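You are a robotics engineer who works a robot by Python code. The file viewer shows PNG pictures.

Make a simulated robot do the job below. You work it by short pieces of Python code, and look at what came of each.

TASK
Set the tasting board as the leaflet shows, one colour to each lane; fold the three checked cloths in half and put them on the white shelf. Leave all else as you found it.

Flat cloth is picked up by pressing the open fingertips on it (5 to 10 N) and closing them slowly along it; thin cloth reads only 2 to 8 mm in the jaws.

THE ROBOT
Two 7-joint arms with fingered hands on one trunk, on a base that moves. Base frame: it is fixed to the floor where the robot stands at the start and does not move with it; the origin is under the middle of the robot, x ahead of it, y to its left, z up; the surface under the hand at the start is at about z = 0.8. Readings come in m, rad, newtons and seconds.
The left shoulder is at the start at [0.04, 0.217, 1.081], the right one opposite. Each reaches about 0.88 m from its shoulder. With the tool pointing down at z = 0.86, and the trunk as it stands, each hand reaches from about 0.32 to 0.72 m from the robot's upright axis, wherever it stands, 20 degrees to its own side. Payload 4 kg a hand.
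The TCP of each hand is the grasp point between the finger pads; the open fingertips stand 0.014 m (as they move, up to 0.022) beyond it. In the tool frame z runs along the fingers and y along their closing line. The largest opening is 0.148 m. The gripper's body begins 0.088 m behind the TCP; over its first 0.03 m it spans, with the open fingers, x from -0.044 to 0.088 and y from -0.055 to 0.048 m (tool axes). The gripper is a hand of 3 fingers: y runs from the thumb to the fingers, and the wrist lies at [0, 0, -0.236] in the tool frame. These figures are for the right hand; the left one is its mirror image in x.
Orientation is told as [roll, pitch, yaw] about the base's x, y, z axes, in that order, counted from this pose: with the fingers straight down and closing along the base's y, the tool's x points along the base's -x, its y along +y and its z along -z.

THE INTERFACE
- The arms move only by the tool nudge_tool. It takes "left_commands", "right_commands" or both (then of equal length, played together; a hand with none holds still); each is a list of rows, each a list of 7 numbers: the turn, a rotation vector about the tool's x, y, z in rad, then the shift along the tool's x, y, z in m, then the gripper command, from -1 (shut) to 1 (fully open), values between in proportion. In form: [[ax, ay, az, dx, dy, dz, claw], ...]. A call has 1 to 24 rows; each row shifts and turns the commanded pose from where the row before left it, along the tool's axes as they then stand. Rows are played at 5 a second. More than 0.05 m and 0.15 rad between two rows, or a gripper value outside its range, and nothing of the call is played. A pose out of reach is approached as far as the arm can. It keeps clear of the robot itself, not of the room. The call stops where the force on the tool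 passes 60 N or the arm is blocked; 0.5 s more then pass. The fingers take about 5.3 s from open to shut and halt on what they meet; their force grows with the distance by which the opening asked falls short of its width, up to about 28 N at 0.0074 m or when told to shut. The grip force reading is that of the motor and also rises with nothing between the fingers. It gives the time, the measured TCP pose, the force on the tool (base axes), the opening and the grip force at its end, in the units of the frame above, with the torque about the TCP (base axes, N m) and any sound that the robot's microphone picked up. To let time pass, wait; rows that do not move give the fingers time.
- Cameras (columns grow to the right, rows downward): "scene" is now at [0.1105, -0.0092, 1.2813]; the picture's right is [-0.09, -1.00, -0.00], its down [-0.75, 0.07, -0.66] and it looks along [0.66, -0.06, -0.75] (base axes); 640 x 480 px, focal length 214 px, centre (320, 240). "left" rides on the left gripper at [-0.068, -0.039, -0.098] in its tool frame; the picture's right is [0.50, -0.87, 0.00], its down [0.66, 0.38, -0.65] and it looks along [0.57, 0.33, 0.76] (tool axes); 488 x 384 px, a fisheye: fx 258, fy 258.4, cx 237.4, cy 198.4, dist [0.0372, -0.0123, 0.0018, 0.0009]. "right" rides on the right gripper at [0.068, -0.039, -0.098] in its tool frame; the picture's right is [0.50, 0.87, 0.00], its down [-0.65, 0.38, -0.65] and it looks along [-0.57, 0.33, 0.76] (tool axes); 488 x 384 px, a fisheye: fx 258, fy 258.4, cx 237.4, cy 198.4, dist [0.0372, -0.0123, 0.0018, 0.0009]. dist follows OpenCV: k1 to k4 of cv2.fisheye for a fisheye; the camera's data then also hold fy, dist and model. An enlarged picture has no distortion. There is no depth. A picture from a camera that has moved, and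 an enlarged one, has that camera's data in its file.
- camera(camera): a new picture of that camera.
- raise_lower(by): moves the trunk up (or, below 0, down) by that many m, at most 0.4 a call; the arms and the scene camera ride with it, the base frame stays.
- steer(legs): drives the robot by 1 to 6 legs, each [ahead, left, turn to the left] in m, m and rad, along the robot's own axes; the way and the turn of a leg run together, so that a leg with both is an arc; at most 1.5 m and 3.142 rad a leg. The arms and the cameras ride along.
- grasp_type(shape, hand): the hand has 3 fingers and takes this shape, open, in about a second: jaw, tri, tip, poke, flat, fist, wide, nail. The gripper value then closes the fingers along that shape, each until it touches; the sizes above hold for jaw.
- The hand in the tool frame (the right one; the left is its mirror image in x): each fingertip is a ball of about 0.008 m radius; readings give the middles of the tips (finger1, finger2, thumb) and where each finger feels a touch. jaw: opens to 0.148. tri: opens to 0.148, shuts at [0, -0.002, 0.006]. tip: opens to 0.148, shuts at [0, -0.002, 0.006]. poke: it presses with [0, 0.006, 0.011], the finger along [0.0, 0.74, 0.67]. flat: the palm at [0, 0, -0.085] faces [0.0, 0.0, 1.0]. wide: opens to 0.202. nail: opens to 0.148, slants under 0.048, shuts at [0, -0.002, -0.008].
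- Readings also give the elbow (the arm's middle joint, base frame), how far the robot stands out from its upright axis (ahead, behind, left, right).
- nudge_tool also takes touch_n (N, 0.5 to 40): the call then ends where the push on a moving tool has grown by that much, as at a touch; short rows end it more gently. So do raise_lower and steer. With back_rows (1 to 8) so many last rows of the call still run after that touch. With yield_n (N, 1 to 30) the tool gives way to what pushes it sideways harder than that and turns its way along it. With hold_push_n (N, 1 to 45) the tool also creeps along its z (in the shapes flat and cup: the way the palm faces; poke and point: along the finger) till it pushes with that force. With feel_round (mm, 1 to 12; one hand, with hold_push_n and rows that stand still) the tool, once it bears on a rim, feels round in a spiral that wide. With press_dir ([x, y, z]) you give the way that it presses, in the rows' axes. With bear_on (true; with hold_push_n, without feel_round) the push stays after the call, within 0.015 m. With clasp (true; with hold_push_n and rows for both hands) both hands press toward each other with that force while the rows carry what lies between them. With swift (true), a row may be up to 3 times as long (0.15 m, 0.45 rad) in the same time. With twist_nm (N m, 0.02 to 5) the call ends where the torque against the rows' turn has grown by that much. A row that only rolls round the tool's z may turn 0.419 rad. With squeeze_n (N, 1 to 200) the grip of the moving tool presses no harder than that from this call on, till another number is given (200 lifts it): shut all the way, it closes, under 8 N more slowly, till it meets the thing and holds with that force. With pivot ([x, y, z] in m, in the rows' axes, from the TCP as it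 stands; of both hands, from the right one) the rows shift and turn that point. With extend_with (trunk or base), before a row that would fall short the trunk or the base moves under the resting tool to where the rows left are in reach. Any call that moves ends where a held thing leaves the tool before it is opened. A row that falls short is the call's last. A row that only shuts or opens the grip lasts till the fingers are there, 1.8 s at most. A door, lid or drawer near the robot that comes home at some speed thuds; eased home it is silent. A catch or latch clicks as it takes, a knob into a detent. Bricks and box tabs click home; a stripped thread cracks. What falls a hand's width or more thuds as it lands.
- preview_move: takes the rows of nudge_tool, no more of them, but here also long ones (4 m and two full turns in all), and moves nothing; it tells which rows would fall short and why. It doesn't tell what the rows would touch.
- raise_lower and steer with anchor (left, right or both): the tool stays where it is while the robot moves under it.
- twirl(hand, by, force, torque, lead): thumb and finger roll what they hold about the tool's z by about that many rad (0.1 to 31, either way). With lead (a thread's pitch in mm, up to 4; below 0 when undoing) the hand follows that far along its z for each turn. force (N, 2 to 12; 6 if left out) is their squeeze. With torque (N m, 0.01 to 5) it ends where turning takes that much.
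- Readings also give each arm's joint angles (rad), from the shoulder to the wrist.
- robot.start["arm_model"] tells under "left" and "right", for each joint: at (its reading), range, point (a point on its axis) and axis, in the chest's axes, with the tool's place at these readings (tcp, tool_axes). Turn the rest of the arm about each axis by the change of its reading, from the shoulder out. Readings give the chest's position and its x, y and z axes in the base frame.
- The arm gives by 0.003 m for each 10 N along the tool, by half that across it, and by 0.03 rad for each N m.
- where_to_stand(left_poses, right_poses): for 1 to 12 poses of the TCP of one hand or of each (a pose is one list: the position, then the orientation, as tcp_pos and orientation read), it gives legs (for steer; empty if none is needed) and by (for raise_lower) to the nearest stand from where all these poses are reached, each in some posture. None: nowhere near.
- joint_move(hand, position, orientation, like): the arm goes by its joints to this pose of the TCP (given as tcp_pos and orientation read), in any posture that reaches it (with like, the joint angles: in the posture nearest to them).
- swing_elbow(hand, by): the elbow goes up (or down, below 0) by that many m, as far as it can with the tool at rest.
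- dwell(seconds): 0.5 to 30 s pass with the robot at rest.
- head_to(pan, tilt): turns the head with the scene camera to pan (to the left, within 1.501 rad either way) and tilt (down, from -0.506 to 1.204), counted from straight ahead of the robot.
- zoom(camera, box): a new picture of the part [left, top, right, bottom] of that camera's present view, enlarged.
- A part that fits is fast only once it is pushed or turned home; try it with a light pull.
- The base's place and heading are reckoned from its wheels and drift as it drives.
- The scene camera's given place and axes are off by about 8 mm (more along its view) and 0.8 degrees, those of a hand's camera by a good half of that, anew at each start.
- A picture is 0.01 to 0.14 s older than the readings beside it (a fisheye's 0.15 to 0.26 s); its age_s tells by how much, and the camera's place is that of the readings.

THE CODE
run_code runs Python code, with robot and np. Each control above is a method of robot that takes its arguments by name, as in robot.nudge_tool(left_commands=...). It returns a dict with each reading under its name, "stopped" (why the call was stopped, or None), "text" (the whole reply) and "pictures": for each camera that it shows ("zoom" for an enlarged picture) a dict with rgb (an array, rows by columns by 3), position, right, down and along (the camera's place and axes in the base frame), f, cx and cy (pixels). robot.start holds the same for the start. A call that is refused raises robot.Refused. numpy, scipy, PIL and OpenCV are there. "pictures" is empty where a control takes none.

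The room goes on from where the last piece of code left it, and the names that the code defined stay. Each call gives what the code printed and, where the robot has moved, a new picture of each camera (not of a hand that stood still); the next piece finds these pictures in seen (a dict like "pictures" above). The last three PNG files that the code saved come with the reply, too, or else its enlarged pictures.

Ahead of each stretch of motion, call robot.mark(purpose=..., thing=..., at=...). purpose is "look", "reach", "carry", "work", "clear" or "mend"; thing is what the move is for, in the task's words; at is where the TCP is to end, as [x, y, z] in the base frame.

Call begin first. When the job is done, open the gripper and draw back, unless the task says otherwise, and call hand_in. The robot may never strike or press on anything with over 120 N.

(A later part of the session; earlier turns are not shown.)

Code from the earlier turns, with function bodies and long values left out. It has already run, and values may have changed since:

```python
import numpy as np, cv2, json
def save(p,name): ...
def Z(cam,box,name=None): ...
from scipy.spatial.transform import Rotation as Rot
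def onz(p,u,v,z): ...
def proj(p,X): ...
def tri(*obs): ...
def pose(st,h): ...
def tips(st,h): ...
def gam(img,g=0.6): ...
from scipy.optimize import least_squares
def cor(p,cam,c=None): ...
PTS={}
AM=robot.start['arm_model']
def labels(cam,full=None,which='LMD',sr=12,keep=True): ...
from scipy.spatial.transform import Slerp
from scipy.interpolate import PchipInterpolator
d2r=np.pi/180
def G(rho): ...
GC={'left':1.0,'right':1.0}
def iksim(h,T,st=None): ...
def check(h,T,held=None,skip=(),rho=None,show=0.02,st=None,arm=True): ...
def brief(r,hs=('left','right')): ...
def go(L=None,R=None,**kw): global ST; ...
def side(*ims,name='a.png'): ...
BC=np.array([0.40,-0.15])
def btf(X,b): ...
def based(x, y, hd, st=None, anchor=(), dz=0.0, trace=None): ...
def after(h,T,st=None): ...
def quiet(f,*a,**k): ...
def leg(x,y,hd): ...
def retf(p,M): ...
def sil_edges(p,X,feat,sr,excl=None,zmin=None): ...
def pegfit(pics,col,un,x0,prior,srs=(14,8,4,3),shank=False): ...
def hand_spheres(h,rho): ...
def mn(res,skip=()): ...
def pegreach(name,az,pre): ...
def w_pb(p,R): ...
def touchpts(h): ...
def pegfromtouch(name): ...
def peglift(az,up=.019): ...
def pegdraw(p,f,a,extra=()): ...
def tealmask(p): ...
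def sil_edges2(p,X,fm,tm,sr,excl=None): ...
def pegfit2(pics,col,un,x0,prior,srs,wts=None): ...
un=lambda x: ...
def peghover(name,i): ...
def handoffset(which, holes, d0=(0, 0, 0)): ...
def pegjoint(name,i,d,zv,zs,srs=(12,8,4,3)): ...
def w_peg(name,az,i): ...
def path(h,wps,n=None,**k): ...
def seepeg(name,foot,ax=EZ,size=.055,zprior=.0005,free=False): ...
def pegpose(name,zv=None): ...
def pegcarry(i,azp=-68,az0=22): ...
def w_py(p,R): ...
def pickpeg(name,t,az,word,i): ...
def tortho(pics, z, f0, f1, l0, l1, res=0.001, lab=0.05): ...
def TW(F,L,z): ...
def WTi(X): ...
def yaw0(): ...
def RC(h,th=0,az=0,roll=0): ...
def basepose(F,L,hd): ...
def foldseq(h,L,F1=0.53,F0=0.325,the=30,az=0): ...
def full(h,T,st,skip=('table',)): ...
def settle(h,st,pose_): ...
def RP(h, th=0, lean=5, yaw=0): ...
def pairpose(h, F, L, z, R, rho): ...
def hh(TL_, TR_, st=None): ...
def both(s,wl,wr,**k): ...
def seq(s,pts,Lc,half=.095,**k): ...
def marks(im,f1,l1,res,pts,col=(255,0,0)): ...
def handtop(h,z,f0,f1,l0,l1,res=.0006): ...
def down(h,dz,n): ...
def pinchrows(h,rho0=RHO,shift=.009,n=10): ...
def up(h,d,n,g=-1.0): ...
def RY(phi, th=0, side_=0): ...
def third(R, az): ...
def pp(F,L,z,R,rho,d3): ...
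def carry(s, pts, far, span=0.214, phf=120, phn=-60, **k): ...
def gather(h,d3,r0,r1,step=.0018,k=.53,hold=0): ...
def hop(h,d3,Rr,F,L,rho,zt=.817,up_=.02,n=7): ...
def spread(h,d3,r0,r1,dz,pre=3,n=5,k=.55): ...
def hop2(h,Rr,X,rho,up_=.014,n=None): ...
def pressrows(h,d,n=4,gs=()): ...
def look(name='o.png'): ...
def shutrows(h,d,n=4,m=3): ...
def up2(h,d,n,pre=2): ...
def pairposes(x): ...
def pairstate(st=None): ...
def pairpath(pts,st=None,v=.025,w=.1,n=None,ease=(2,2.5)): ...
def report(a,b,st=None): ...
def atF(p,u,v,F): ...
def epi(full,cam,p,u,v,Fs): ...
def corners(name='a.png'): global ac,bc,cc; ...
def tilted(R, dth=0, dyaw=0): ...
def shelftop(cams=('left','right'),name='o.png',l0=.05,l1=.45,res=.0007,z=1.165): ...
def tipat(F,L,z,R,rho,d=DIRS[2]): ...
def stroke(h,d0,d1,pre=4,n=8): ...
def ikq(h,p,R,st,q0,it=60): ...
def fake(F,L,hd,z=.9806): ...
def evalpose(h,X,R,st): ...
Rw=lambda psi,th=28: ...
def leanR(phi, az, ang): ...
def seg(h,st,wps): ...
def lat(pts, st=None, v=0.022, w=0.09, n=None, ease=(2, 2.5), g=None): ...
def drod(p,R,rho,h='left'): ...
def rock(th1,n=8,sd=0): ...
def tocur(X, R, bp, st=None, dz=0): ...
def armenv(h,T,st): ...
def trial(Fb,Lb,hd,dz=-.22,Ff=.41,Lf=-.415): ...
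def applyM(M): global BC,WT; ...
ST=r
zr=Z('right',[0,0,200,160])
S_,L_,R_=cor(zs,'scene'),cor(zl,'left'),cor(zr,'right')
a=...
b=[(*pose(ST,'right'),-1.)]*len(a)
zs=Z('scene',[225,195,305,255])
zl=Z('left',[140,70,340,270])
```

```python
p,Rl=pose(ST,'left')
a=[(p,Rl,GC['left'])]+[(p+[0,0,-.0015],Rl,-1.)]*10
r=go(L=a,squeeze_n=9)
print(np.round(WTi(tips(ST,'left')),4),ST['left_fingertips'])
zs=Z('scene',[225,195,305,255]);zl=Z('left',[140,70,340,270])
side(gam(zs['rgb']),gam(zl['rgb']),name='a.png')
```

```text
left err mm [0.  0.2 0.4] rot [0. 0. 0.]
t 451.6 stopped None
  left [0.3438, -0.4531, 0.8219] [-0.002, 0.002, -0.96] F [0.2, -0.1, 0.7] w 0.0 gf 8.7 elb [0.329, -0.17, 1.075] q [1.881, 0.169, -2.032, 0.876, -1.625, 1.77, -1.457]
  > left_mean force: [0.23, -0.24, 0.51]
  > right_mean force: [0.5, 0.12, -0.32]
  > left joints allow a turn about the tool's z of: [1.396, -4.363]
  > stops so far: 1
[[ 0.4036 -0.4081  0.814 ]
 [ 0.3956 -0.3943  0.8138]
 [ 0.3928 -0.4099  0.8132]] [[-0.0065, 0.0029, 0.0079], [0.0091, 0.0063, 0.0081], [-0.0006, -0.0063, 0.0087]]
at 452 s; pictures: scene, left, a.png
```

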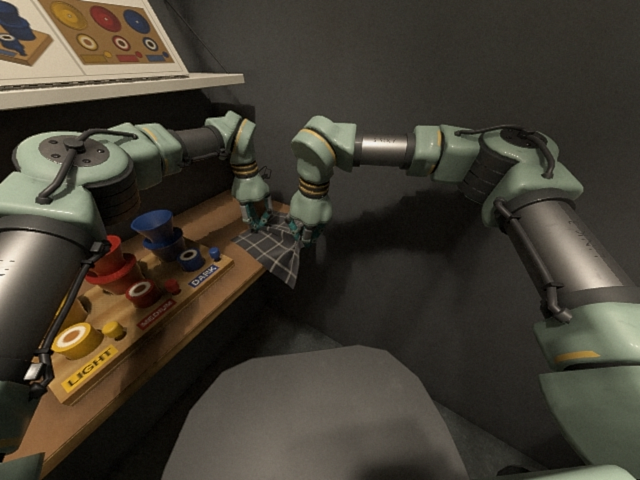

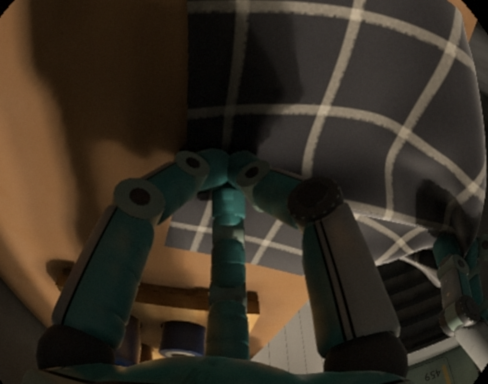

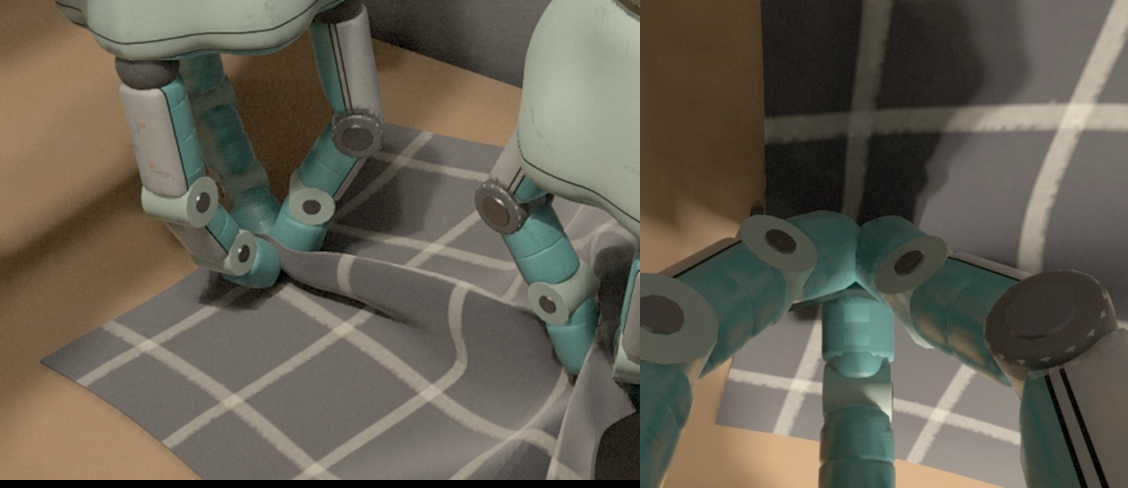

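```python
robot.mark(purpose='work',thing='dark checked cloth',at=[round(float(x),3) for x in TW(.397,-.404,.842)])
r=go(L=up2('left',(0,.002,.021),6,pre=0))
print(np.round(WTi(tips(ST,'left')),4),ST['left_fingertips'])
zs=Z('scene',[215,185,335,275]);zl=Z('left',[140,70,340,270])
side(gam(zs['rgb']),gam(zl['rgb']),name='a.png')
```

```text
left err mm [-0.2  0.3 -0.3] rot [ 0.     0.    -0.002]
t 453.3 stopped None
  left [0.3438, -0.4508, 0.8426] [-0.002, 0.002, -0.962] F [-0.2, -0.1, 0.1] w 0.0 gf 8.9 elb [0.327, -0.167, 1.087] q [1.915, 0.168, -2.037, 0.866, -1.62, 1.81, -1.487]
  > left joints allow a turn about the tool's z of: [1.396, -4.538]
  > stops so far: 1
[[ 0.4033 -0.4059  0.8347]
 [ 0.3954 -0.392   0.8345]
 [ 0.3931 -0.4076  0.8349]] [[-0.0065, 0.0029, 0.0079], [0.0091, 0.0063, 0.0081], [-0.001, -0.0059, 0.0077]]
at 453 s; pictures: scene, left, a.png
```

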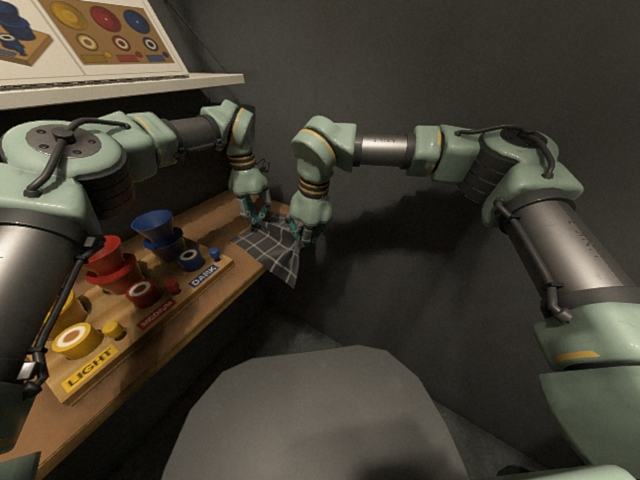

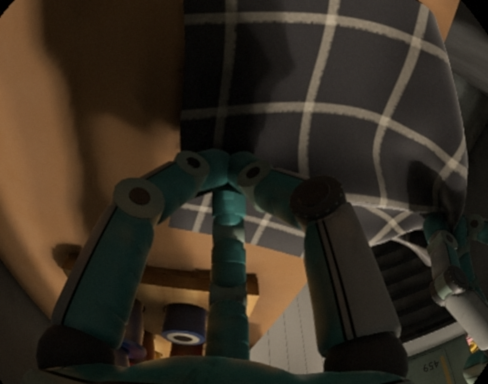

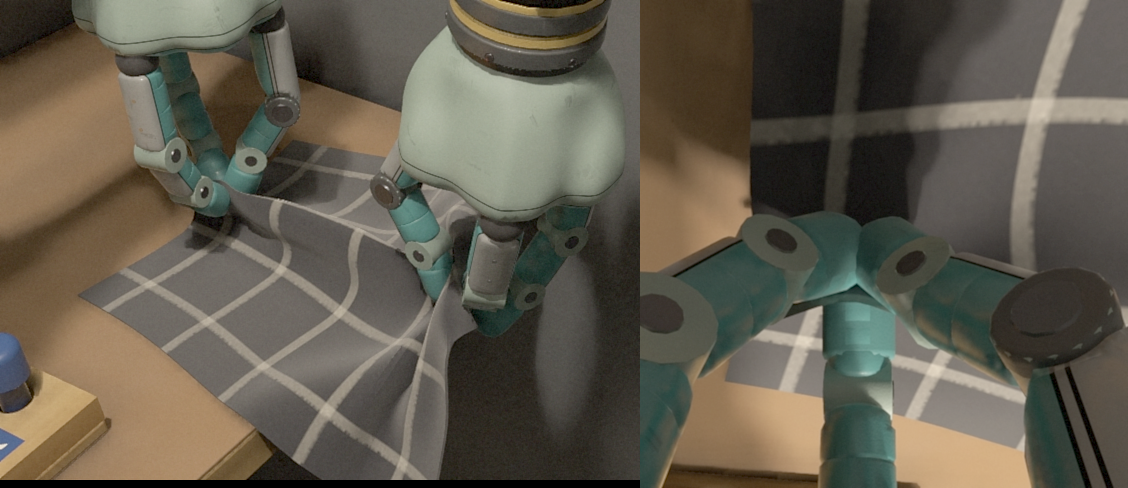

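```python
CL=dict(far='left',phf=-138,phn=0)
def pairposes(x):
    # x: F,L,z of the middle, turn of the fold line (deg), tilt far, tilt near, span, rho, side far, side near
    F,L,z,a,tf,tn,sp=x[:7];u=np.array([np.cos(a*d2r),np.sin(a*d2r)])*sp/2;far=CL['far'];near='left' if far=='right' else 'right'
    sf,sn=(x[8],x[9]) if len(x)>8 else (0,0)
    g=-1.0 if len(x)<8 else G(x[7])
    return {far:(TW(F+u[0],L+u[1],z),RY(CL['phf']+a,tf,sf),g),near:(TW(F-u[0],L-u[1],z),RY(CL['phn']+a,tn,sn),g)}
def pairstate(st=None):
    st=st or ST;far=CL['far'];near='left' if far=='right' else 'right';pf,Rf_=pose(st,far);pn,Rn_=pose(st,near);A,B=WTi(pf),WTi(pn);d=A-B
    eF=TW(1,0,0)-TW(0,0,0);eL=TW(0,1,0)-TW(0,0,0)
    tl=lambda R:np.degrees(np.arctan2(R[:,2]@eF,-R[2,2]));sd=lambda R:np.degrees(np.arcsin(R[:,2]@eL))
    return np.array([*(A+B)/2,np.degrees(np.arctan2(d[1],d[0])),tl(Rf_),tl(Rn_),np.hypot(*d[:2]),.008,sd(Rf_),sd(Rn_)])
print(np.round(pairstate(),3))
a,b=pairpath([(.275,-.385,.865,6,4,8,.181,.008,0,0),(.235,-.34,.93,22,3,5,.182,.008,0,0),(.205,-.285,.985,36,0,3,.183,.008,0,0)],v=.018,w=.07)
report(a,b)
s1=after('right',b,after('left',a));x,y,hd=s1['robot x, y, heading'];tr=[];s2=based(x,y,hd,s1,dz=.235,trace=tr)
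def show(tr,rho=.01):
    out={}
    for s in tr:
        for h in ('left','right'):
            res=quiet(check,h,[(*pose(s,h),-1.)]*2,st=s,rho=.02)
            for k,v in res.items():
                if k!='table' and v[0]<out.get((h,k),(9,))[0]: out[(h,k)]=v[:2]
    print('   sweep',sorted([(v[0],k,v[1]) for k,v in out.items()])[:4])
show(tr)
for Fb,Lb,hb in ((-.07,.125,.3),(-.04,.14,.15),(-.02,.18,.1),(-.02,.22,0),(0,.2,.15)):
    tr=[];s3=based(*basepose(Fb,Lb,hb),s2,trace=tr);print(Fb,Lb,hb,np.round(pairstate(s3),3));show(tr)
    for t,sn in ((15,-8),(25,-5)):
        a2,b2=pairpath([(.44,.187,1.20,90,t,t,.183,.008,0,sn),(.585,.187,1.195,90,t,t,.183,.008,-3,sn)],st=s3)
        print('  tilt',t,end=' ');report(a2,b2,s3)
```

```text
[ 0.307 -0.4    0.84  -1.999 -0.162  9.798  0.18   0.008  0.009 -0.074]
17 rows; L j3 0.53 q4 0.86-1.74 err 0.000 [(0.0208, 'shelf', 'elbow'), (0.0293, 'leaflet', 'elbow'), (0.0694, 'pb', 'f1')] 
   R j2 0.74 q4 1.63-1.73 err 0.000 [(0.0325, 'rwall', 'elbow'), (0.1482, 'board', 'f2'), (0.1628, 'pb', 'f2')] 
   hands (0.08, 'f2', 'f2', 8) max step [0.017, 0.052, 0.015, 0.045]
   sweep [(0.0298, ('left', 'leaflet'), 'elbow'), (0.0371, ('left', 'shelf'), 'elbow'), (0.0694, ('right', 'rwall'), 'elbow'), (0.1508, ('left', 'db'), 'f0')]
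-0.07 0.125 0.3 [  0.322   0.287   1.22  104.019   0.      1.124   0.183   0.008   0.      2.782]
   sweep [(0.0153, ('left', 'leaflet'), 'cam'), (0.0517, ('right', 'leaflet'), 'cam'), (0.0814, ('right', 'rwall'), 'elbow'), (0.0872, ('left', 'shelf'), 'f0')]
  tilt 15 15 rows; L j4 0.00 q4 0.03-1.74 err 0.016 [(0.0124, 'shelf', 'f1'), (0.0275, 'wall', 'cam'), (0.1007, 'lwall', 'elbow')] 
   R j3 0.59 q4 1.18-1.87 err 0.000 [(-0.0079, 'leaflet', 'fore'), (0.0141, 'shelf', 'f1'), (0.0352, 'wall', 'cam')] 
   hands (0.046, 'wrist', 'wrist', 8) max step [0.028, 0.074, 0.027, 0.082]
  tilt 25 15 rows; L j2 0.37 q4 0.81-1.80 err 0.000 [(0.0095, 'shelf', 'f1'), (0.0497, 'wall', 'cam'), (0.097, 'lwall', 'elbow')] 
   R j4 0.50 q4 1.43-2.01 err 0.000 [(0.0033, 'leaflet', 'fore'), (0.0111, 'shelf', 'f1'), (0.0571, 'wall', 'cam')] 
   hands (0.058, 'wrist', 'wrist', 8) max step [0.028, 0.104, 0.027, 0.104]
-0.04 0.14 0.15 [ 0.372  0.242  1.22  95.425  0.     1.527  0.183  0.008  0.     2.583]
   sweep [(0.0005, ('left', 'leaflet'), 'cam'), (0.0305, ('right', 'leaflet'), 'cam'), (0.0466, ('left', 'lwall'), 'elbow'), (0.0703, ('right', 'shelf'), 'f0')]
  tilt 15 12 rows; L j2 0.54 q4 0.97-1.77 err 0.000 [(0.0124, 'shelf', 'f1'), (0.0275, 'wall', 'cam'), (0.0452, 'lwall', 'elbow')] 
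   R j3 0.65 q4 1.18-1.83 err 0.000 [(-0.0068, 'leaflet', 'fore'), (0.0141, 'shelf', 'f1'), (0.0352, 'wall', 'cam')] 
   hands (0.046, 'wrist', 'wrist', 5) max step [0.027, 0.091, 0.027, 0.104]
  tilt 25 13 rows; L j4 0.60 q4 1.26-1.92 err 0.000 [(0.0095, 'shelf', 'f1'), (0.0445, 'lwall', 'elbow'), (0.0497, 'wall', 'cam')] 
   R j4 0.53 q4 1.43-1.99 err 0.000 [(0.0041, 'leaflet', 'fore'), (0.0111, 'shelf', 'f1'), (0.0571, 'wall', 'cam')] 
   hands (0.058, 'wrist', 'wrist', 6) max step [0.027, 0.127, 0.027, 0.126]
-0.02 0.18 0.1 [ 0.396  0.261  1.22  92.56   0.     1.654  0.183  0.008  0.     2.503]
   sweep [(-0.0024, ('left', 'lwall'), 'elbow'), (0.0042, ('left', 'leaflet'), 'cam'), (0.0292, ('right', 'leaflet'), 'cam'), (0.0582, ('right', 'shelf'), 'f0')]
  tilt 15 12 rows; L j2 0.58 q4 1.14-1.82 err 0.000 [(-0.0024, 'lwall', 'elbow'), (0.0124, 'shelf', 'f1'), (0.0275, 'wall', 'cam')] 
   R j4 0.61 q4 1.30-1.90 err 0.000 [(-0.0083, 'leaflet', 'fore'), (0.0141, 'shelf', 'f1'), (0.0352, 'wall', 'cam')] 
   hands (0.046, 'wrist', 'wrist', 5) max step [0.029, 0.089, 0.029, 0.101]
  tilt 25 13 rows; L j4 0.54 q4 1.39-1.97 err 0.000 [(-0.0024, 'lwall', 'elbow'), (0.0095, 'shelf', 'f1'), (0.0497, 'wall', 'cam')] 
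   R j4 0.45 q4 1.54-2.07 err 0.000 [(0.0041, 'leaflet', 'fore'), (0.0111, 'shelf', 'f1'), (0.0571, 'wall', 'cam')] 
   hands (0.058, 'wrist', 'wrist', 6) max step [0.029, 0.126, 0.029, 0.124]
-0.02 0.22 0 [ 0.402  0.259  1.22  86.831  0.     1.896  0.183  0.008  0.     2.325]
   sweep [(-0.0373, ('left', 'lwall'), 'elbow'), (-0.0012, ('left', 'leaflet'), 'cam'), (0.0307, ('right', 'leaflet'), 'cam'), (0.0565, ('left', 'shelf'), 'f2')]
  tilt 15 12 rows; L j1 0.62 q4 1.21-1.84 err 0.000 [(-0.0373, 'lwall', 'elbow'), (0.0124, 'shelf', 'f1'), (0.0275, 'wall', 'cam')] 
   R j4 0.63 q4 1.24-1.88 err 0.000 [(0.0046, 'leaflet', 'fore'), (0.0141, 'shelf', 'f1'), (0.0352, 'wall', 'cam')] 
   hands (0.046, 'wrist', 'wrist', 5) max step [0.029, 0.092, 0.029, 0.101]
  tilt 25 13 rows; L j4 0.52 q4 1.44-1.99 err 0.000 [(-0.0373, 'lwall', 'elbow'), (0.0095, 'shelf', 'f1'), (0.0497, 'wall', 'cam')] 
   R j4 0.47 q4 1.48-2.05 err 0.000 [(0.0111, 'shelf', 'f1'), (0.0123, 'leaflet', 'fore'), (0.0571, 'wall', 'cam')] 
   hands (0.058, 'wrist', 'wrist', 6) max step [0.03, 0.126, 0.03, 0.122]
0 0.2 0.15 [ 0.412  0.302  1.22  95.425  0.     1.527  0.183  0.008  0.     2.583]
   sweep [(-0.0164, ('left', 'lwall'), 'elbow'), (-0.0051, ('left', 'leaflet'), 'cam'), (0.0184, ('right', 'leaflet'), 'cam'), (0.0471, ('right', 'shelf'), 'f0')]
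  tilt 15 13 rows; L j2 0.51 q4 1.16-1.83 err 0.000 [(-0.0207, 'lwall', 'elbow'), (0.0124, 'shelf', 'f1'), (0.0275, 'wall', 'cam')] 
   R j4 0.49 q4 1.49-2.03 err 0.000 [(-0.0185, 'leaflet', 'fore'), (0.0141, 'shelf', 'f1'), (0.0352, 'wall', 'cam')] 
   hands (0.046, 'wrist', 'wrist', 6) max step [0.032, 0.076, 0.032, 0.087]
  tilt 25 13 rows; L j4 0.54 q4 1.40-1.97 err 0.000 [(-0.0191, 'lwall', 'elbow'), (0.0095, 'shelf', 'f1'), (0.0497, 'wall', 'cam')] 
   R j4 0.33 q4 1.70-2.18 err 0.000 [(-0.0013, 'leaflet', 'fore'), (0.0111, 'shelf', 'f1'), (0.0571, 'wall', 'cam')] 
   hands (0.058, 'wrist', 'wrist', 6) max step [0.032, 0.123, 0.032, 0.121]
at 453 s; pictures: none, as the robot has not moved
```

```python
a,b=pairpath([(.275,-.39,.865,6,4,8,.181,.008,0,0),(.22,-.345,.93,22,6,8,.182,.008,0,0),(.175,-.285,.985,36,6,6,.183,.008,0,0)],v=.018,w=.07)
report(a,b)
s1=after('right',b,after('left',a));x,y,hd=s1['robot x, y, heading'];tr=[];s2=based(x,y,hd,s1,dz=.235,trace=tr);show(tr)
def low(h,T,st,keys):
    res=quiet(check,h,T,st=st,rho=.015);sim=iksim(h,T,st);Q=np.array([s[0] for s in sim]);lim=np.array(AM[h]['range']);mg=np.minimum(Q-lim[:,0],lim[:,1]-Q).min(0)
    return 'j%d %.2f q4 %.2f '%(mg.argmin()+1,mg.min(),Q[:,3].min())+' '.join('%s %.3f %s'%(k,res[k][0],res[k][1]) for k in keys)
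for Fb,Lb,hb in ((-.09,.125,.1),(-.09,.15,0),(-.07,.14,0),(-.07,.15,-.1),(-.11,.12,-.05),(-.09,.10,-.1)):
    tr=[];s3=based(*basepose(Fb,Lb,hb),s2,trace=tr);print(Fb,Lb,hb,np.round(pairstate(s3),3));show(tr)
    for t,sn in ((20,-8),(28,-8)):
        a2,b2=pairpath([(.44,.187,1.20,90,t,t,.183,.008,0,sn),(.585,.187,1.195,90,t,t,.183,.008,-5,sn)],st=s3)
        print('  tilt',t,'L',low('left',a2,s3,('lwall','wall')),'| R',low('right',b2,s3,('leaflet',)),hh(a2,b2,s3))
```

```text
18 rows; L j3 0.53 q4 0.86-1.82 err 0.000 [(0.032, 'shelf', 'elbow'), (0.0446, 'leaflet', 'elbow'), (0.0753, 'pb', 'f1')] 
   R j4 0.65 q4 1.63-1.86 err 0.000 [(0.0312, 'rwall', 'elbow'), (0.1482, 'board', 'f2'), (0.1628, 'pb', 'f2')] 
   hands (0.079, 'wrist', 'wrist', 17) max step [0.017, 0.054, 0.016, 0.047]
   sweep [(0.0478, ('left', 'leaflet'), 'elbow'), (0.0557, ('right', 'rwall'), 'elbow'), (0.062, ('left', 'shelf'), 'elbow'), (0.1731, ('left', 'pb'), 'f0')]
-0.09 0.125 0.1 [ 0.31   0.181  1.22  92.56   3.315  3.315  0.183  0.008  5.004  5.004]
   sweep [(0.0554, ('left', 'leaflet'), 'cam'), (0.063, ('right', 'rwall'), 'elbow'), (0.0884, ('right', 'leaflet'), 'cam'), (0.1017, ('left', 'lwall'), 'elbow')]
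  tilt 20 L j2 0.58 q4 0.84 lwall 0.078 elbow wall 0.038 cam | R j2 0.48 q4 0.87 leaflet 0.028 fore (0.045, 'wrist', 'wrist', 6)
  tilt 28 L j1 0.59 q4 1.11 lwall 0.071 elbow wall 0.056 cam | R j2 0.57 q4 1.11 leaflet 0.033 fore (0.045, 'wrist', 'wrist', 6)
-0.09 0.15 0 [ 0.313  0.166  1.22  86.831  3.798  3.798  0.183  0.008  4.648  4.648]
   sweep [(0.0589, ('left', 'leaflet'), 'cam'), (0.0664, ('right', 'rwall'), 'elbow'), (0.0801, ('left', 'lwall'), 'elbow'), (0.0891, ('right', 'leaflet'), 'cam')]
  tilt 20 L j1 0.59 q4 1.00 lwall 0.052 elbow wall 0.038 cam | R j2 0.38 q4 0.74 leaflet 0.037 fore (0.045, 'wrist', 'wrist', 6)
  tilt 28 L j4 0.57 q4 1.23 lwall 0.045 elbow wall 0.056 cam | R j2 0.48 q4 1.02 leaflet 0.040 fore (0.045, 'wrist', 'wrist', 6)
-0.07 0.14 0 [ 0.333  0.156  1.22  86.831  3.798  3.798  0.183  0.008  4.648  4.648]
   sweep [(0.045, ('left', 'leaflet'), 'cam'), (0.0651, ('right', 'rwall'), 'elbow'), (0.0703, ('right', 'leaflet'), 'cam'), (0.0788, ('left', 'lwall'), 'elbow')]
  tilt 20 L j1 0.59 q4 1.15 lwall 0.043 elbow wall 0.038 cam | R j2 0.42 q4 0.89 leaflet 0.029 fore (0.045, 'wrist', 'wrist', 5)
  tilt 28 L j4 0.52 q4 1.35 lwall 0.036 elbow wall 0.056 cam | R j2 0.50 q4 1.13 leaflet 0.034 fore (0.045, 'wrist', 'wrist', 5)
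-0.07 0.15 -0.1 [ 0.333  0.125  1.22  81.101  4.243  4.243  0.183  0.008  4.246  4.246]
   sweep [(0.0429, ('left', 'leaflet'), 'cam'), (0.0667, ('right', 'rwall'), 'elbow'), (0.0765, ('right', 'leaflet'), 'cam'), (0.0875, ('left', 'lwall'), 'elbow')]
  tilt 20 L j4 0.56 q4 1.27 lwall 0.026 elbow wall 0.038 cam | R j2 0.27 q4 0.70 leaflet 0.038 fore (0.045, 'wrist', 'wrist', 6)
  tilt 28 L j4 0.45 q4 1.46 lwall 0.019 elbow wall 0.056 cam | R j2 0.38 q4 1.00 leaflet 0.041 fore (0.045, 'wrist', 'wrist', 6)
-0.11 0.12 -0.05 [ 0.293  0.116  1.22  83.966  4.026  4.026  0.183  0.008  4.453  4.453]
   sweep [(0.0628, ('right', 'rwall'), 'elbow'), (0.0654, ('left', 'leaflet'), 'cam'), (0.1071, ('right', 'leaflet'), 'cam'), (0.1201, ('left', 'lwall'), 'elbow')]
  tilt 20 L j1 0.59 q4 0.95 lwall 0.070 elbow wall 0.038 cam | R j2 0.00 q4 0.03 leaflet 0.051 f0 (0.045, 'wrist', 'wrist', 7)
  tilt 28 L j4 0.55 q4 1.19 lwall 0.063 elbow wall 0.056 cam | R j2 0.25 q4 0.64 leaflet 0.051 f0 (0.045, 'wrist', 'wrist', 7)
-0.09 0.1 -0.1 [ 0.313  0.075  1.22  81.101  4.243  4.243  0.183  0.008  4.246  4.246]
   sweep [(0.0553, ('left', 'leaflet'), 'cam'), (0.0605, ('right', 'rwall'), 'elbow'), (0.0853, ('right', 'leaflet'), 'cam'), (0.1175, ('left', 'shelf'), 'f0')]
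  tilt 20 L j4 0.56 q4 1.17 lwall 0.058 elbow wall 0.038 cam | R j2 0.00 q4 0.03 leaflet 0.009 fore (0.045, 'wrist', 'wrist', 7)
  tilt 28 L j4 0.45 q4 1.37 lwall 0.052 elbow wall 0.056 cam | R j2 0.16 q4 0.64 leaflet 0.051 f0 (0.045, 'wrist', 'wrist', 7)
at 453 s; pictures: none, as the robot has not moved
```

```python
robot.mark(purpose='work',thing='dark checked cloth',at=[round(float(x),3) for x in TW(.175,-.285,.985)])
r=go(L=a,R=b)
zs=Z('scene',[190,120,450,315]);save(gam(zs['rgb']),'b.png')
look()
```

```text
left err mm [-1.1  0.1 -0.2] rot [ 0.003 -0.004  0.001]
right err mm [ 0.  -0.2  0.4] rot [ 0.003 -0.001 -0.002]
t 457.3 stopped None
  left [0.2171, -0.2621, 0.9848] [0.026, -0.105, -0.333] F [-0.6, -1.0, 0.1] w 0.0 gf 9.1 elb [0.352, -0.029, 1.217] q [2.37, 0.44, -1.834, 1.824, -1.569, 1.923, -0.244]
  right [0.0581, -0.3511, 0.9854] [-0.087, 0.059, 2.072] F [1.1, 0.7, -0.7] w 0.014 gf 7.4 elb [-0.23, -0.431, 1.169] q [2.176, 0.487, -1.545, 1.861, -1.665, 1.967, -0.744]
  > left joints allow a turn about the tool's z of: [2.618, -3.316]
  > right joints allow a turn about the tool's z of: [3.84, -2.269]
  > stops so far: 1
left [[0.2557, -0.2297, 0.9777], [0.2412, -0.2231, 0.976], [0.2485, -0.2372, 0.9771]] None [[-0.0065, 0.0029, 0.0079], [0.0091, 0.0063, 0.0081], [-0.001, -0.0059, 0.0077]]
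right [[0.0976, -0.3372, 0.9796], [0.1139, -0.339, 0.9895], [0.1221, -0.3236, 0.9837]] None [[-0.0038, 0.0022, 0.0054], [0.0077, -0.0107, -0.0027], [-0.0003, -0.0259, 0.004]]
at 459 s; pictures: scene, right, left, b.png, o.png
```

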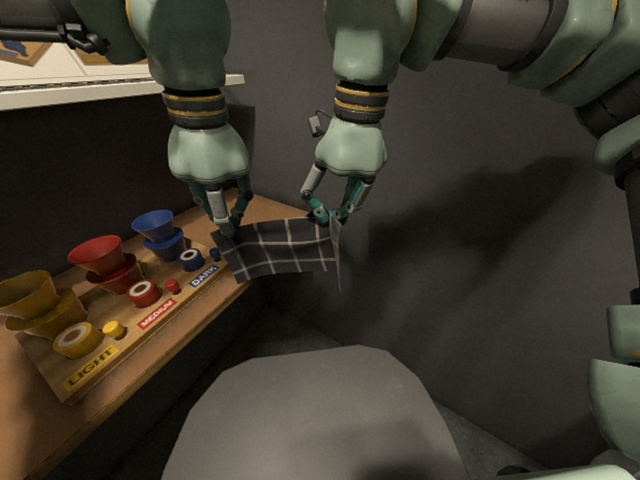

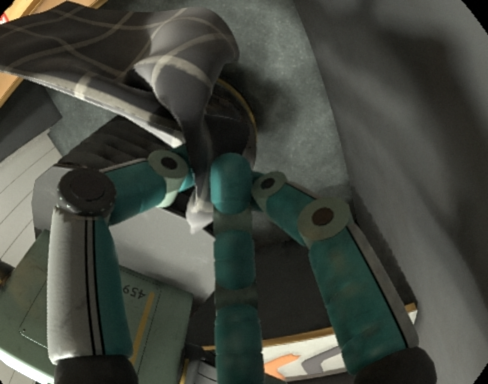

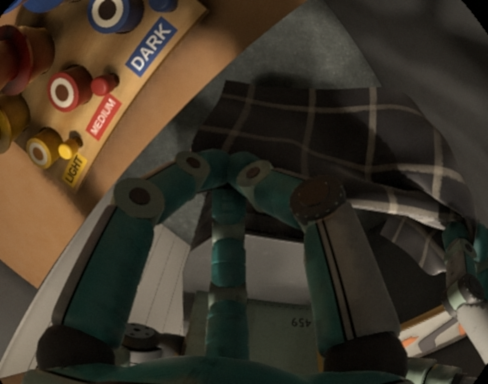

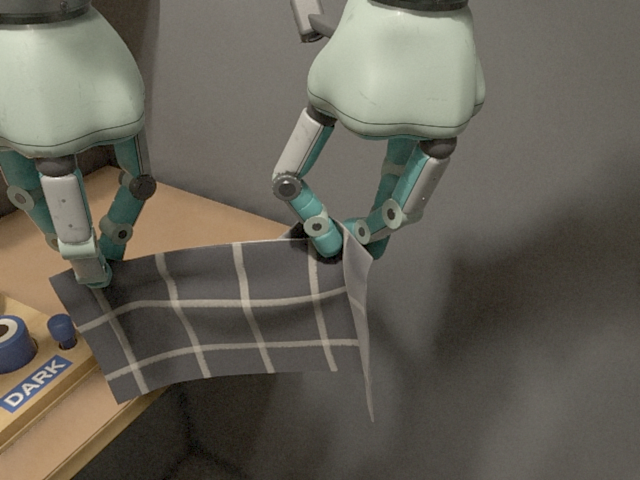

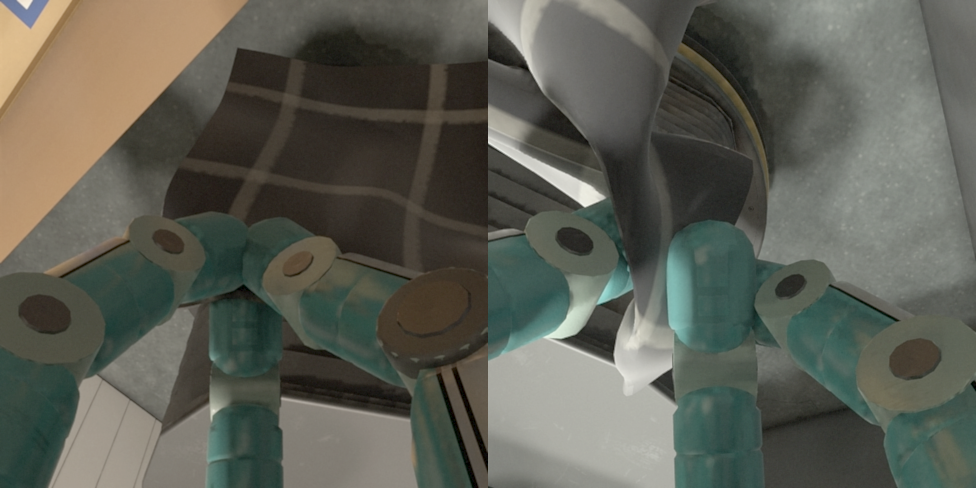

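```python
bp=basepose(-.09,.135,.08)
x,y,hd=ST['robot x, y, heading'];tr=[];s2=based(x,y,hd,ST,dz=.235,trace=tr);s3=based(*bp,s2,trace=tr);show(tr);print(ST['trunk travel left (down, up)'])
robot.mark(purpose='carry',thing='dark checked cloth',at=[round(float(x),3) for x in TW(.585,.175,1.195)])
r=robot.raise_lower(by=.235);ST=r;brief(r);assert not r['stopped']
r=robot.steer(legs=[leg(*bp)]);ST=r;brief(r);print(r['robot x, y, heading'],bp)
print(np.round(pairstate(),3))
```

```text
sweep [(0.0482, ('left', 'leaflet'), 'elbow'), (0.0564, ('right', 'rwall'), 'elbow'), (0.0624, ('left', 'shelf'), 'elbow'), (0.0889, ('right', 'leaflet'), 'cam')]
[-0.146, 0.36]
t 462.4 stopped None
  left [0.2174, -0.2626, 1.218] [0.028, -0.105, -0.333] F [-0.5, -0.9, -0.1] w 0.0 gf 9.0 elb [0.352, -0.028, 1.453] q [2.377, 0.44, -1.847, 1.829, -1.555, 1.908, -0.241]
  right [0.0586, -0.3519, 1.2178] [-0.089, 0.058, 2.072] F [0.9, 0.6, -0.8] w 0.014 gf 7.1 elb [-0.229, -0.433, 1.401] q [2.166, 0.487, -1.536, 1.866, -1.672, 1.969, -0.737]
  > stops so far: 1
t 465.8 stopped None
  left [0.3397, 0.2268, 1.2187] [0.028, -0.105, 0.627] F [0.1, -0.4, 0.2] w 0.0 gf 8.7 elb [0.224, 0.472, 1.453] q [2.379, 0.436, -1.848, 1.827, -1.555, 1.909, -0.243]
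  right [0.3215, 0.0453, 1.2188] [-0.089, 0.058, 3.033] F [-0.2, 1.2, -0.6] w 0.014 gf 6.7 elb [0.223, -0.236, 1.401] q [2.168, 0.489, -1.536, 1.866, -1.672, 1.972, -0.738]
  > stops so far: 1
[-0.0771, 0.1418, -0.051] (np.float64(-0.07341033045806288), np.float64(0.14275761154831526), np.float64(-0.04283766373458667))
[ 0.312  0.178  1.219 91.312  3.315  3.25   0.182  0.008  5.272  5.146]
at 466 s; pictures: scene, right, left
```

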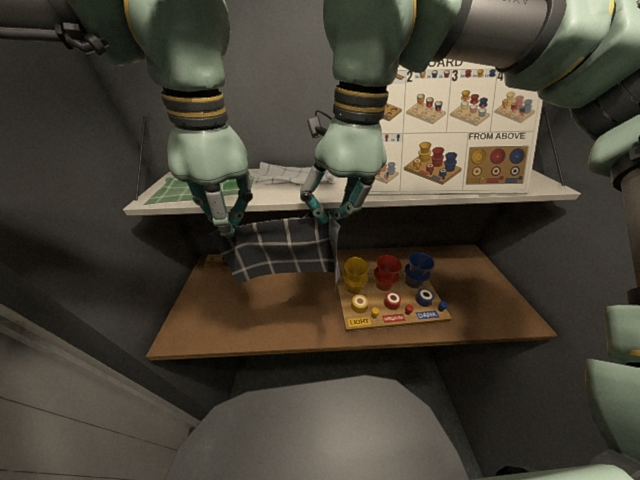

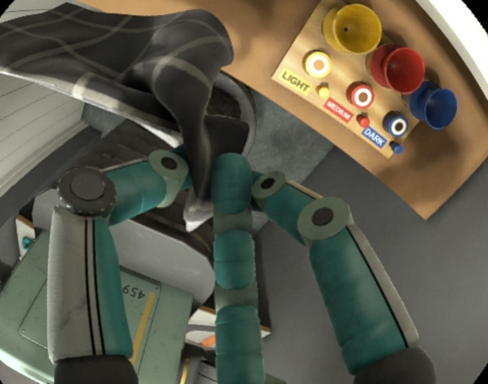

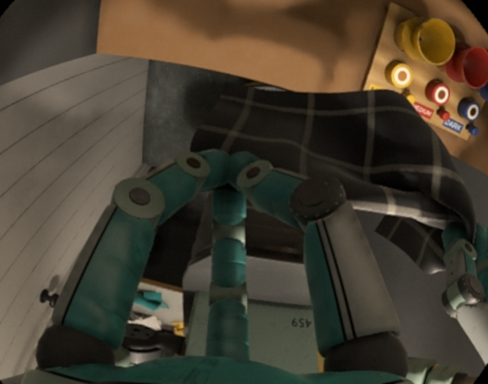

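```python
def rereg(cams=('right','scene'),sr=14,apply=True):
    import io,contextlib
    O=[]
    for cam in cams:
        with contextlib.redirect_stdout(io.StringIO()):
            for z,o in labels(cam,keep=False,sr=sr): O+=[(cor(z,cam),k,uv,cam) for k,uv in o.items()]
    for cs in [(c,) for c in cams]+[cams]:
        Oo=[o for o in O if o[3] in cs]
        if len(Oo)<3: print(cs,'none');continue
        s=least_squares(lambda b:np.concatenate([proj(p,btf(PTS[k],b))-uv for p,k,uv,_ in Oo]),np.zeros(3),x_scale=.001,loss='soft_l1')
        print(cs,len(Oo),np.round(s.x*1000,1),np.round(np.std(s.fun),2))
    return s.x
def applyb(b_):
    c_,sn=np.cos(b_[2]),np.sin(b_[2]);M=np.eye(3);M[:2,:2]=[[c_,-sn],[sn,c_]];M[:2,2]=BC+b_[:2]-M[:2,:2]@BC;applyM(M)
b_=rereg(sr=20)
c=cor(Z('scene',[110,90,430,330]),'scene');save(gam(c['rgb']),'b.png')
save(tortho([c],1.163,.43,.70,-.1,.62,res=.0007),'a.png')
zr=Z('right',[90,0,330,240]);zl=Z('left',[330,120,488,300]);side(gam(zr['rgb']),gam(zl['rgb']),name='c.png')
```

```text
('right',) 12 [ 0.8 -2.8 -1.3] 6.08
('scene',) 8 [ 0.7 -2.9 -0.4] 0.18
('right', 'scene') 20 [ 0.7 -2.9 -1.4] 4.89
at 467 s; pictures: b.png, a.png, c.png
```

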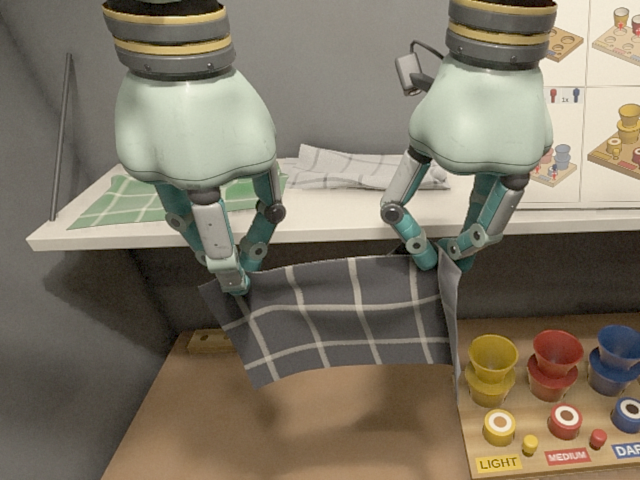

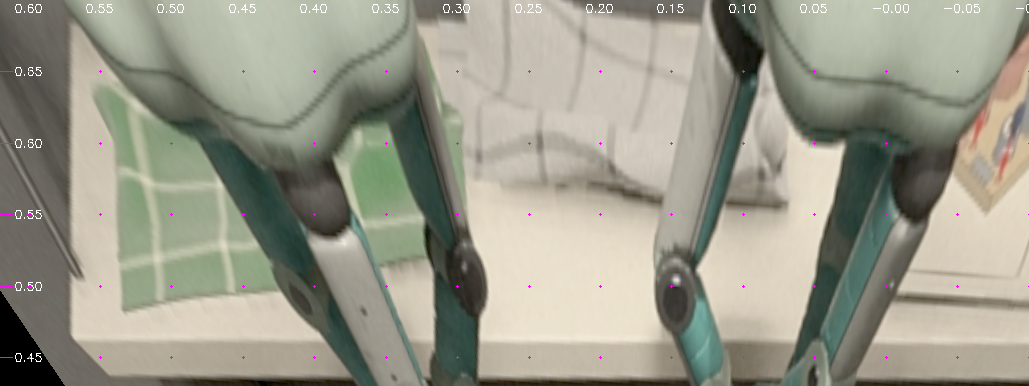

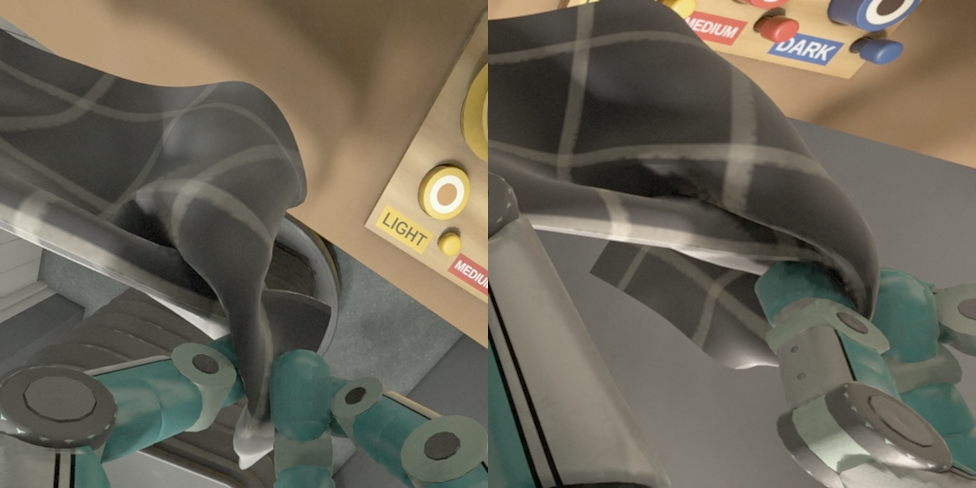

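```python
applyb(np.array([.0007,-.0029,-.0008]))
PIN={'left':np.array([.001,.001,.008]),'right':np.array([.0037,-.018,.0007])}
def pin(h,st=None): p,R=pose(st or ST,h);return WTi(p+R@PIN[h])
def atpin(h,F,L,z,R,g=-1.): return (TW(F,L,z)-R@PIN[h],R,g)
def both(wl,wr,st=None,v=.018,w=.08,n=None):
    # way points of the pinch points, played together
    st=st or ST;W={'left':wl,'right':wr};P={};Rs={}
    for h in W:
        p,R=pose(st,h);P[h]=np.array([p+R@PIN[h]]+[TW(*x[:3]) for x in W[h]]);Rs[h]=[R]+[x[3] for x in W[h]]
    c=[max(max(np.linalg.norm(P[h][i+1]-P[h][i])/v,Rot.from_matrix(Rs[h][i].T@Rs[h][i+1]).magnitude()/w) for h in W)+1e-3 for i in range(len(wl))]
    s=np.r_[0,np.cumsum(c)];n=n or int(np.ceil(s[-1]+2));k=np.arange(n)+.5;sp=np.minimum(1,np.minimum(k/2,(n-k)/2.5));u=np.minimum(np.cumsum(sp)/sp.sum()*s[-1],s[-1]);out=[]
    for h in W:
        Pp=PchipInterpolator(s,P[h])(u);Rr=Slerp(s,Rot.from_matrix(Rs[h]))(u).as_matrix()
        out.append([(*pose(st,h),GC[h])]+[(p-R@PIN[h],R,GC[h]) for p,R in zip(Pp,Rr)])
    return out
print(pin('left'),pin('right'),np.linalg.norm(pin('left')-pin('right')))
a,b=both([(.36,.272,1.205,RY(-48,12,-3))],[(.36,.107,1.21,RY(140,12,-2))],w=.09)
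report(a,b)
s1=after('right',b,after('left',a))
a2,b2=both([(.45,.268,1.19,RY(-48,20,-5)),(.585,.268,1.188,RY(-48,20,-5))],[(.45,.103,1.195,RY(140,20,-5)),(.575,.103,1.195,RY(140,20,-5))],st=s1);report(a2,b2,s1)
assert hh(a,b)[0]>.015
robot.mark(purpose='carry',thing='dark checked cloth',at=[round(float(x),3) for x in TW(.585,.175,1.195)])
r=go(L=a,R=b)
c=Z('scene',[190,140,400,300]);save(gam(c['rgb']),'b.png')
zr=Z('right',[60,0,340,280]);zl=Z('left',[270,40,488,300]);side(gam(zr['rgb']),gam(zl['rgb']),name='c.png')
```

```text
[0.3074 0.2725 1.2107] [0.316  0.1074 1.2199] 0.16558578842420407
12 rows; L j1 0.59 q4 1.82-1.82 err 0.000 [(0.0695, 'lwall', 'elbow'), (0.091, 'shelf', 'f2'), (0.2268, 'leaflet', 'f2')] 
   R j4 0.65 q4 1.76-1.86 err 0.000 [(0.0767, 'shelf', 'f0'), (0.0982, 'leaflet', 'f0'), (0.2614, 'wall', 'f0')] 
   hands (0.032, 'f2', 'cam', 12) max step [0.005, 0.021, 0.006, 0.09]
15 rows; L j2 0.59 q4 0.88-1.82 err 0.000 [(0.012, 'shelf', 'f1'), (0.0396, 'wall', 'cam'), (0.0608, 'lwall', 'elbow')] 
   R j2 0.52 q4 0.89-1.76 err 0.000 [(0.014, 'leaflet', 'f1'), (0.0168, 'shelf', 'f2'), (0.0544, 'wall', 'f0')] 
   hands (0.031, 'f2', 'cam', 5) max step [0.018, 0.028, 0.018, 0.029]
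left err mm [-0.2  1.6  0.1] rot [ 0.    -0.002  0.001]
right err mm [0.3 1.8 0.5] rot [ 0.    -0.003 -0.003]
t 469.6 stopped None
  left [0.3906, 0.2227, 1.2132] [-0.18, -0.122, 0.616] F [0.1, 0.3, -0.2] w 0.0 gf 9.2 elb [0.233, 0.5, 1.427] q [2.304, 0.522, -1.805, 1.824, -1.635, 1.73, -0.208]
  right [0.38, 0.0431, 1.214] [0.185, 0.11, -2.389] F [0.1, 0.8, -0.5] w 0.014 gf 7.4 elb [0.223, -0.202, 1.425] q [2.241, 0.389, -1.709, 1.761, -1.787, 1.93, -1.66]
  > left joints allow a turn about the tool's z of: [2.793, -3.142]
  > right joints allow a turn about the tool's z of: [5.061, -1.222]
  > stops so far: 1
at 471 s; pictures: scene, right, left, b.png, c.png
```

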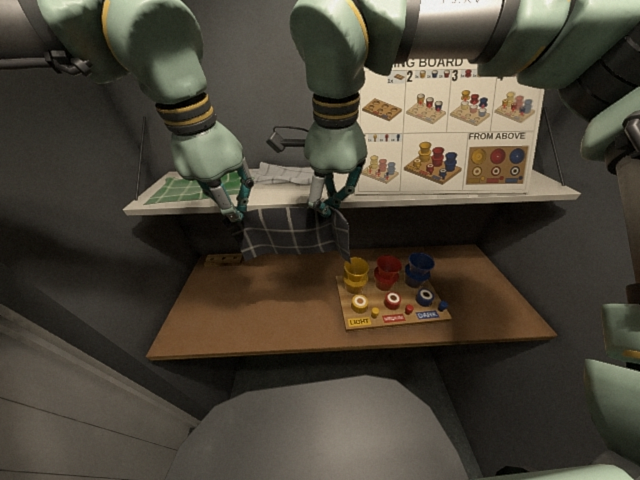

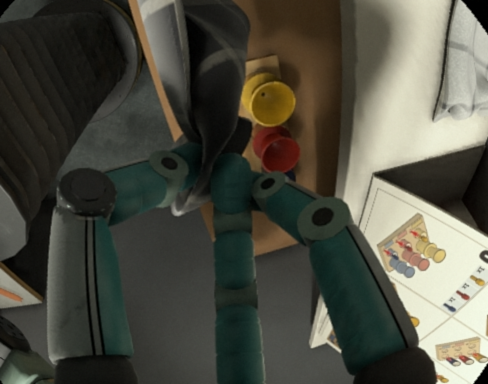

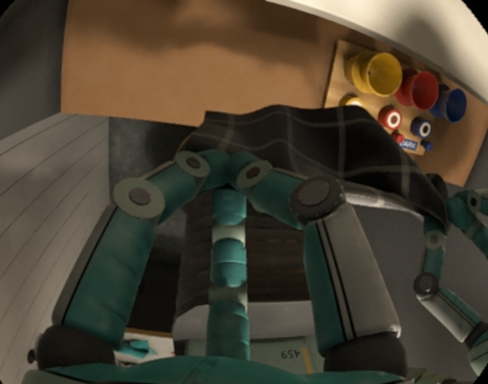

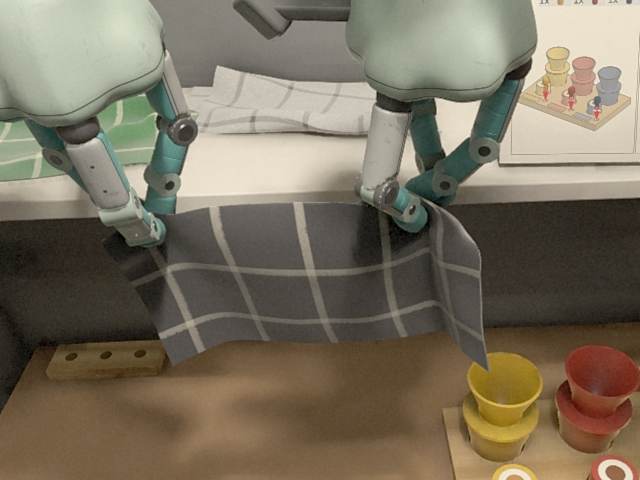

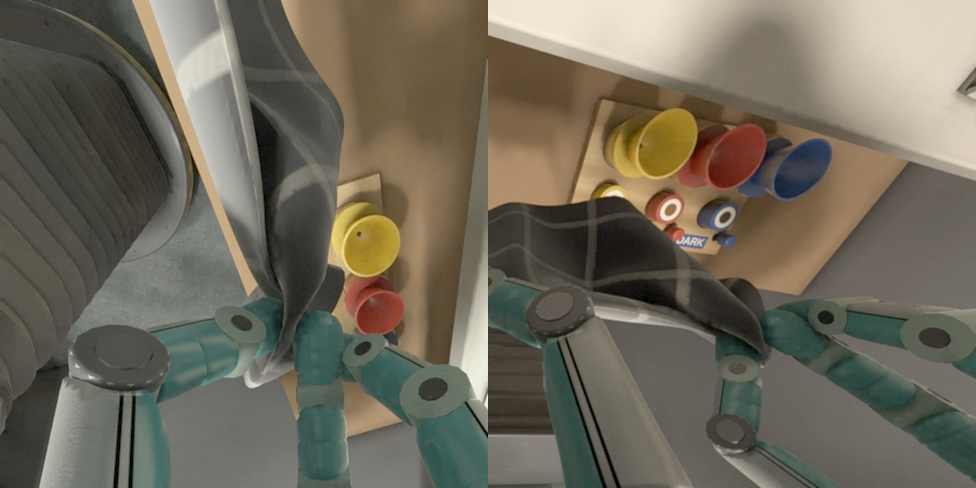

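```python
a,b=both([(.45,.270,1.188,RY(-48,18,-5)),(.565,.270,1.186,RY(-48,20,-5))],[(.45,.104,1.195,RY(140,18,-6)),(.56,.105,1.194,RY(140,20,-8))],v=.015)
report(a,b);assert hh(a,b)[0]>.012
res=quiet(check,'right',b,rho=.012);print(res['leaflet']);assert res['leaflet'][0]>.012
r=go(L=a,R=b)
c=Z('scene',[215,135,375,235]);save(gam(c['rgb']),'b.png')
save(tortho([cor(c,'scene')],1.165,.43,.70,-.02,.38,res=.0005),'c.png')
shelftop(l0=-.02,l1=.38)
```

```text
16 rows; L j2 0.65 q4 1.05-1.82 err 0.000 [(0.01, 'shelf', 'f1'), (0.0596, 'wall', 'cam'), (0.0605, 'lwall', 'elbow')] 
   R j2 0.52 q4 0.97-1.76 err 0.000 [(0.0159, 'shelf', 'f2'), (0.0169, 'leaflet', 'f1'), (0.0692, 'wall', 'f0')] 
   hands (0.026, 'f2', 'cam', 14) max step [0.015, 0.018, 0.015, 0.02]
(0.02, 'f1', 10)
left err mm [ 0.3 -0.6 -0.9] rot [-0.002  0.003 -0.003]
right err mm [-1.  -0.4 -0.4] rot [ 0.    -0.     0.007]
t 474.8 stopped None
  left [0.5932, 0.1936, 1.1931] [-0.3, -0.197, 0.621] F [-0.3, 0.1, 0.3] w 0.0 gf 9.2 elb [0.299, 0.404, 1.375] q [2.068, 0.255, -1.871, 1.054, -1.702, 1.602, -0.646]
  right [0.5758, 0.0146, 1.2] [0.356, 0.12, -2.389] F [0.2, 1.2, -0.4] w 0.014 gf 6.9 elb [0.271, -0.11, 1.389] q [2.108, 0.124, -1.944, 0.995, -1.902, 1.826, -2.138]
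  > left joints allow a turn about the tool's z of: [2.269, -3.665]
  > right joints allow a turn about the tool's z of: [5.411, -0.873]
  > stops so far: 1
at 475 s; pictures: scene, right, left, b.png, c.png, o.png
```

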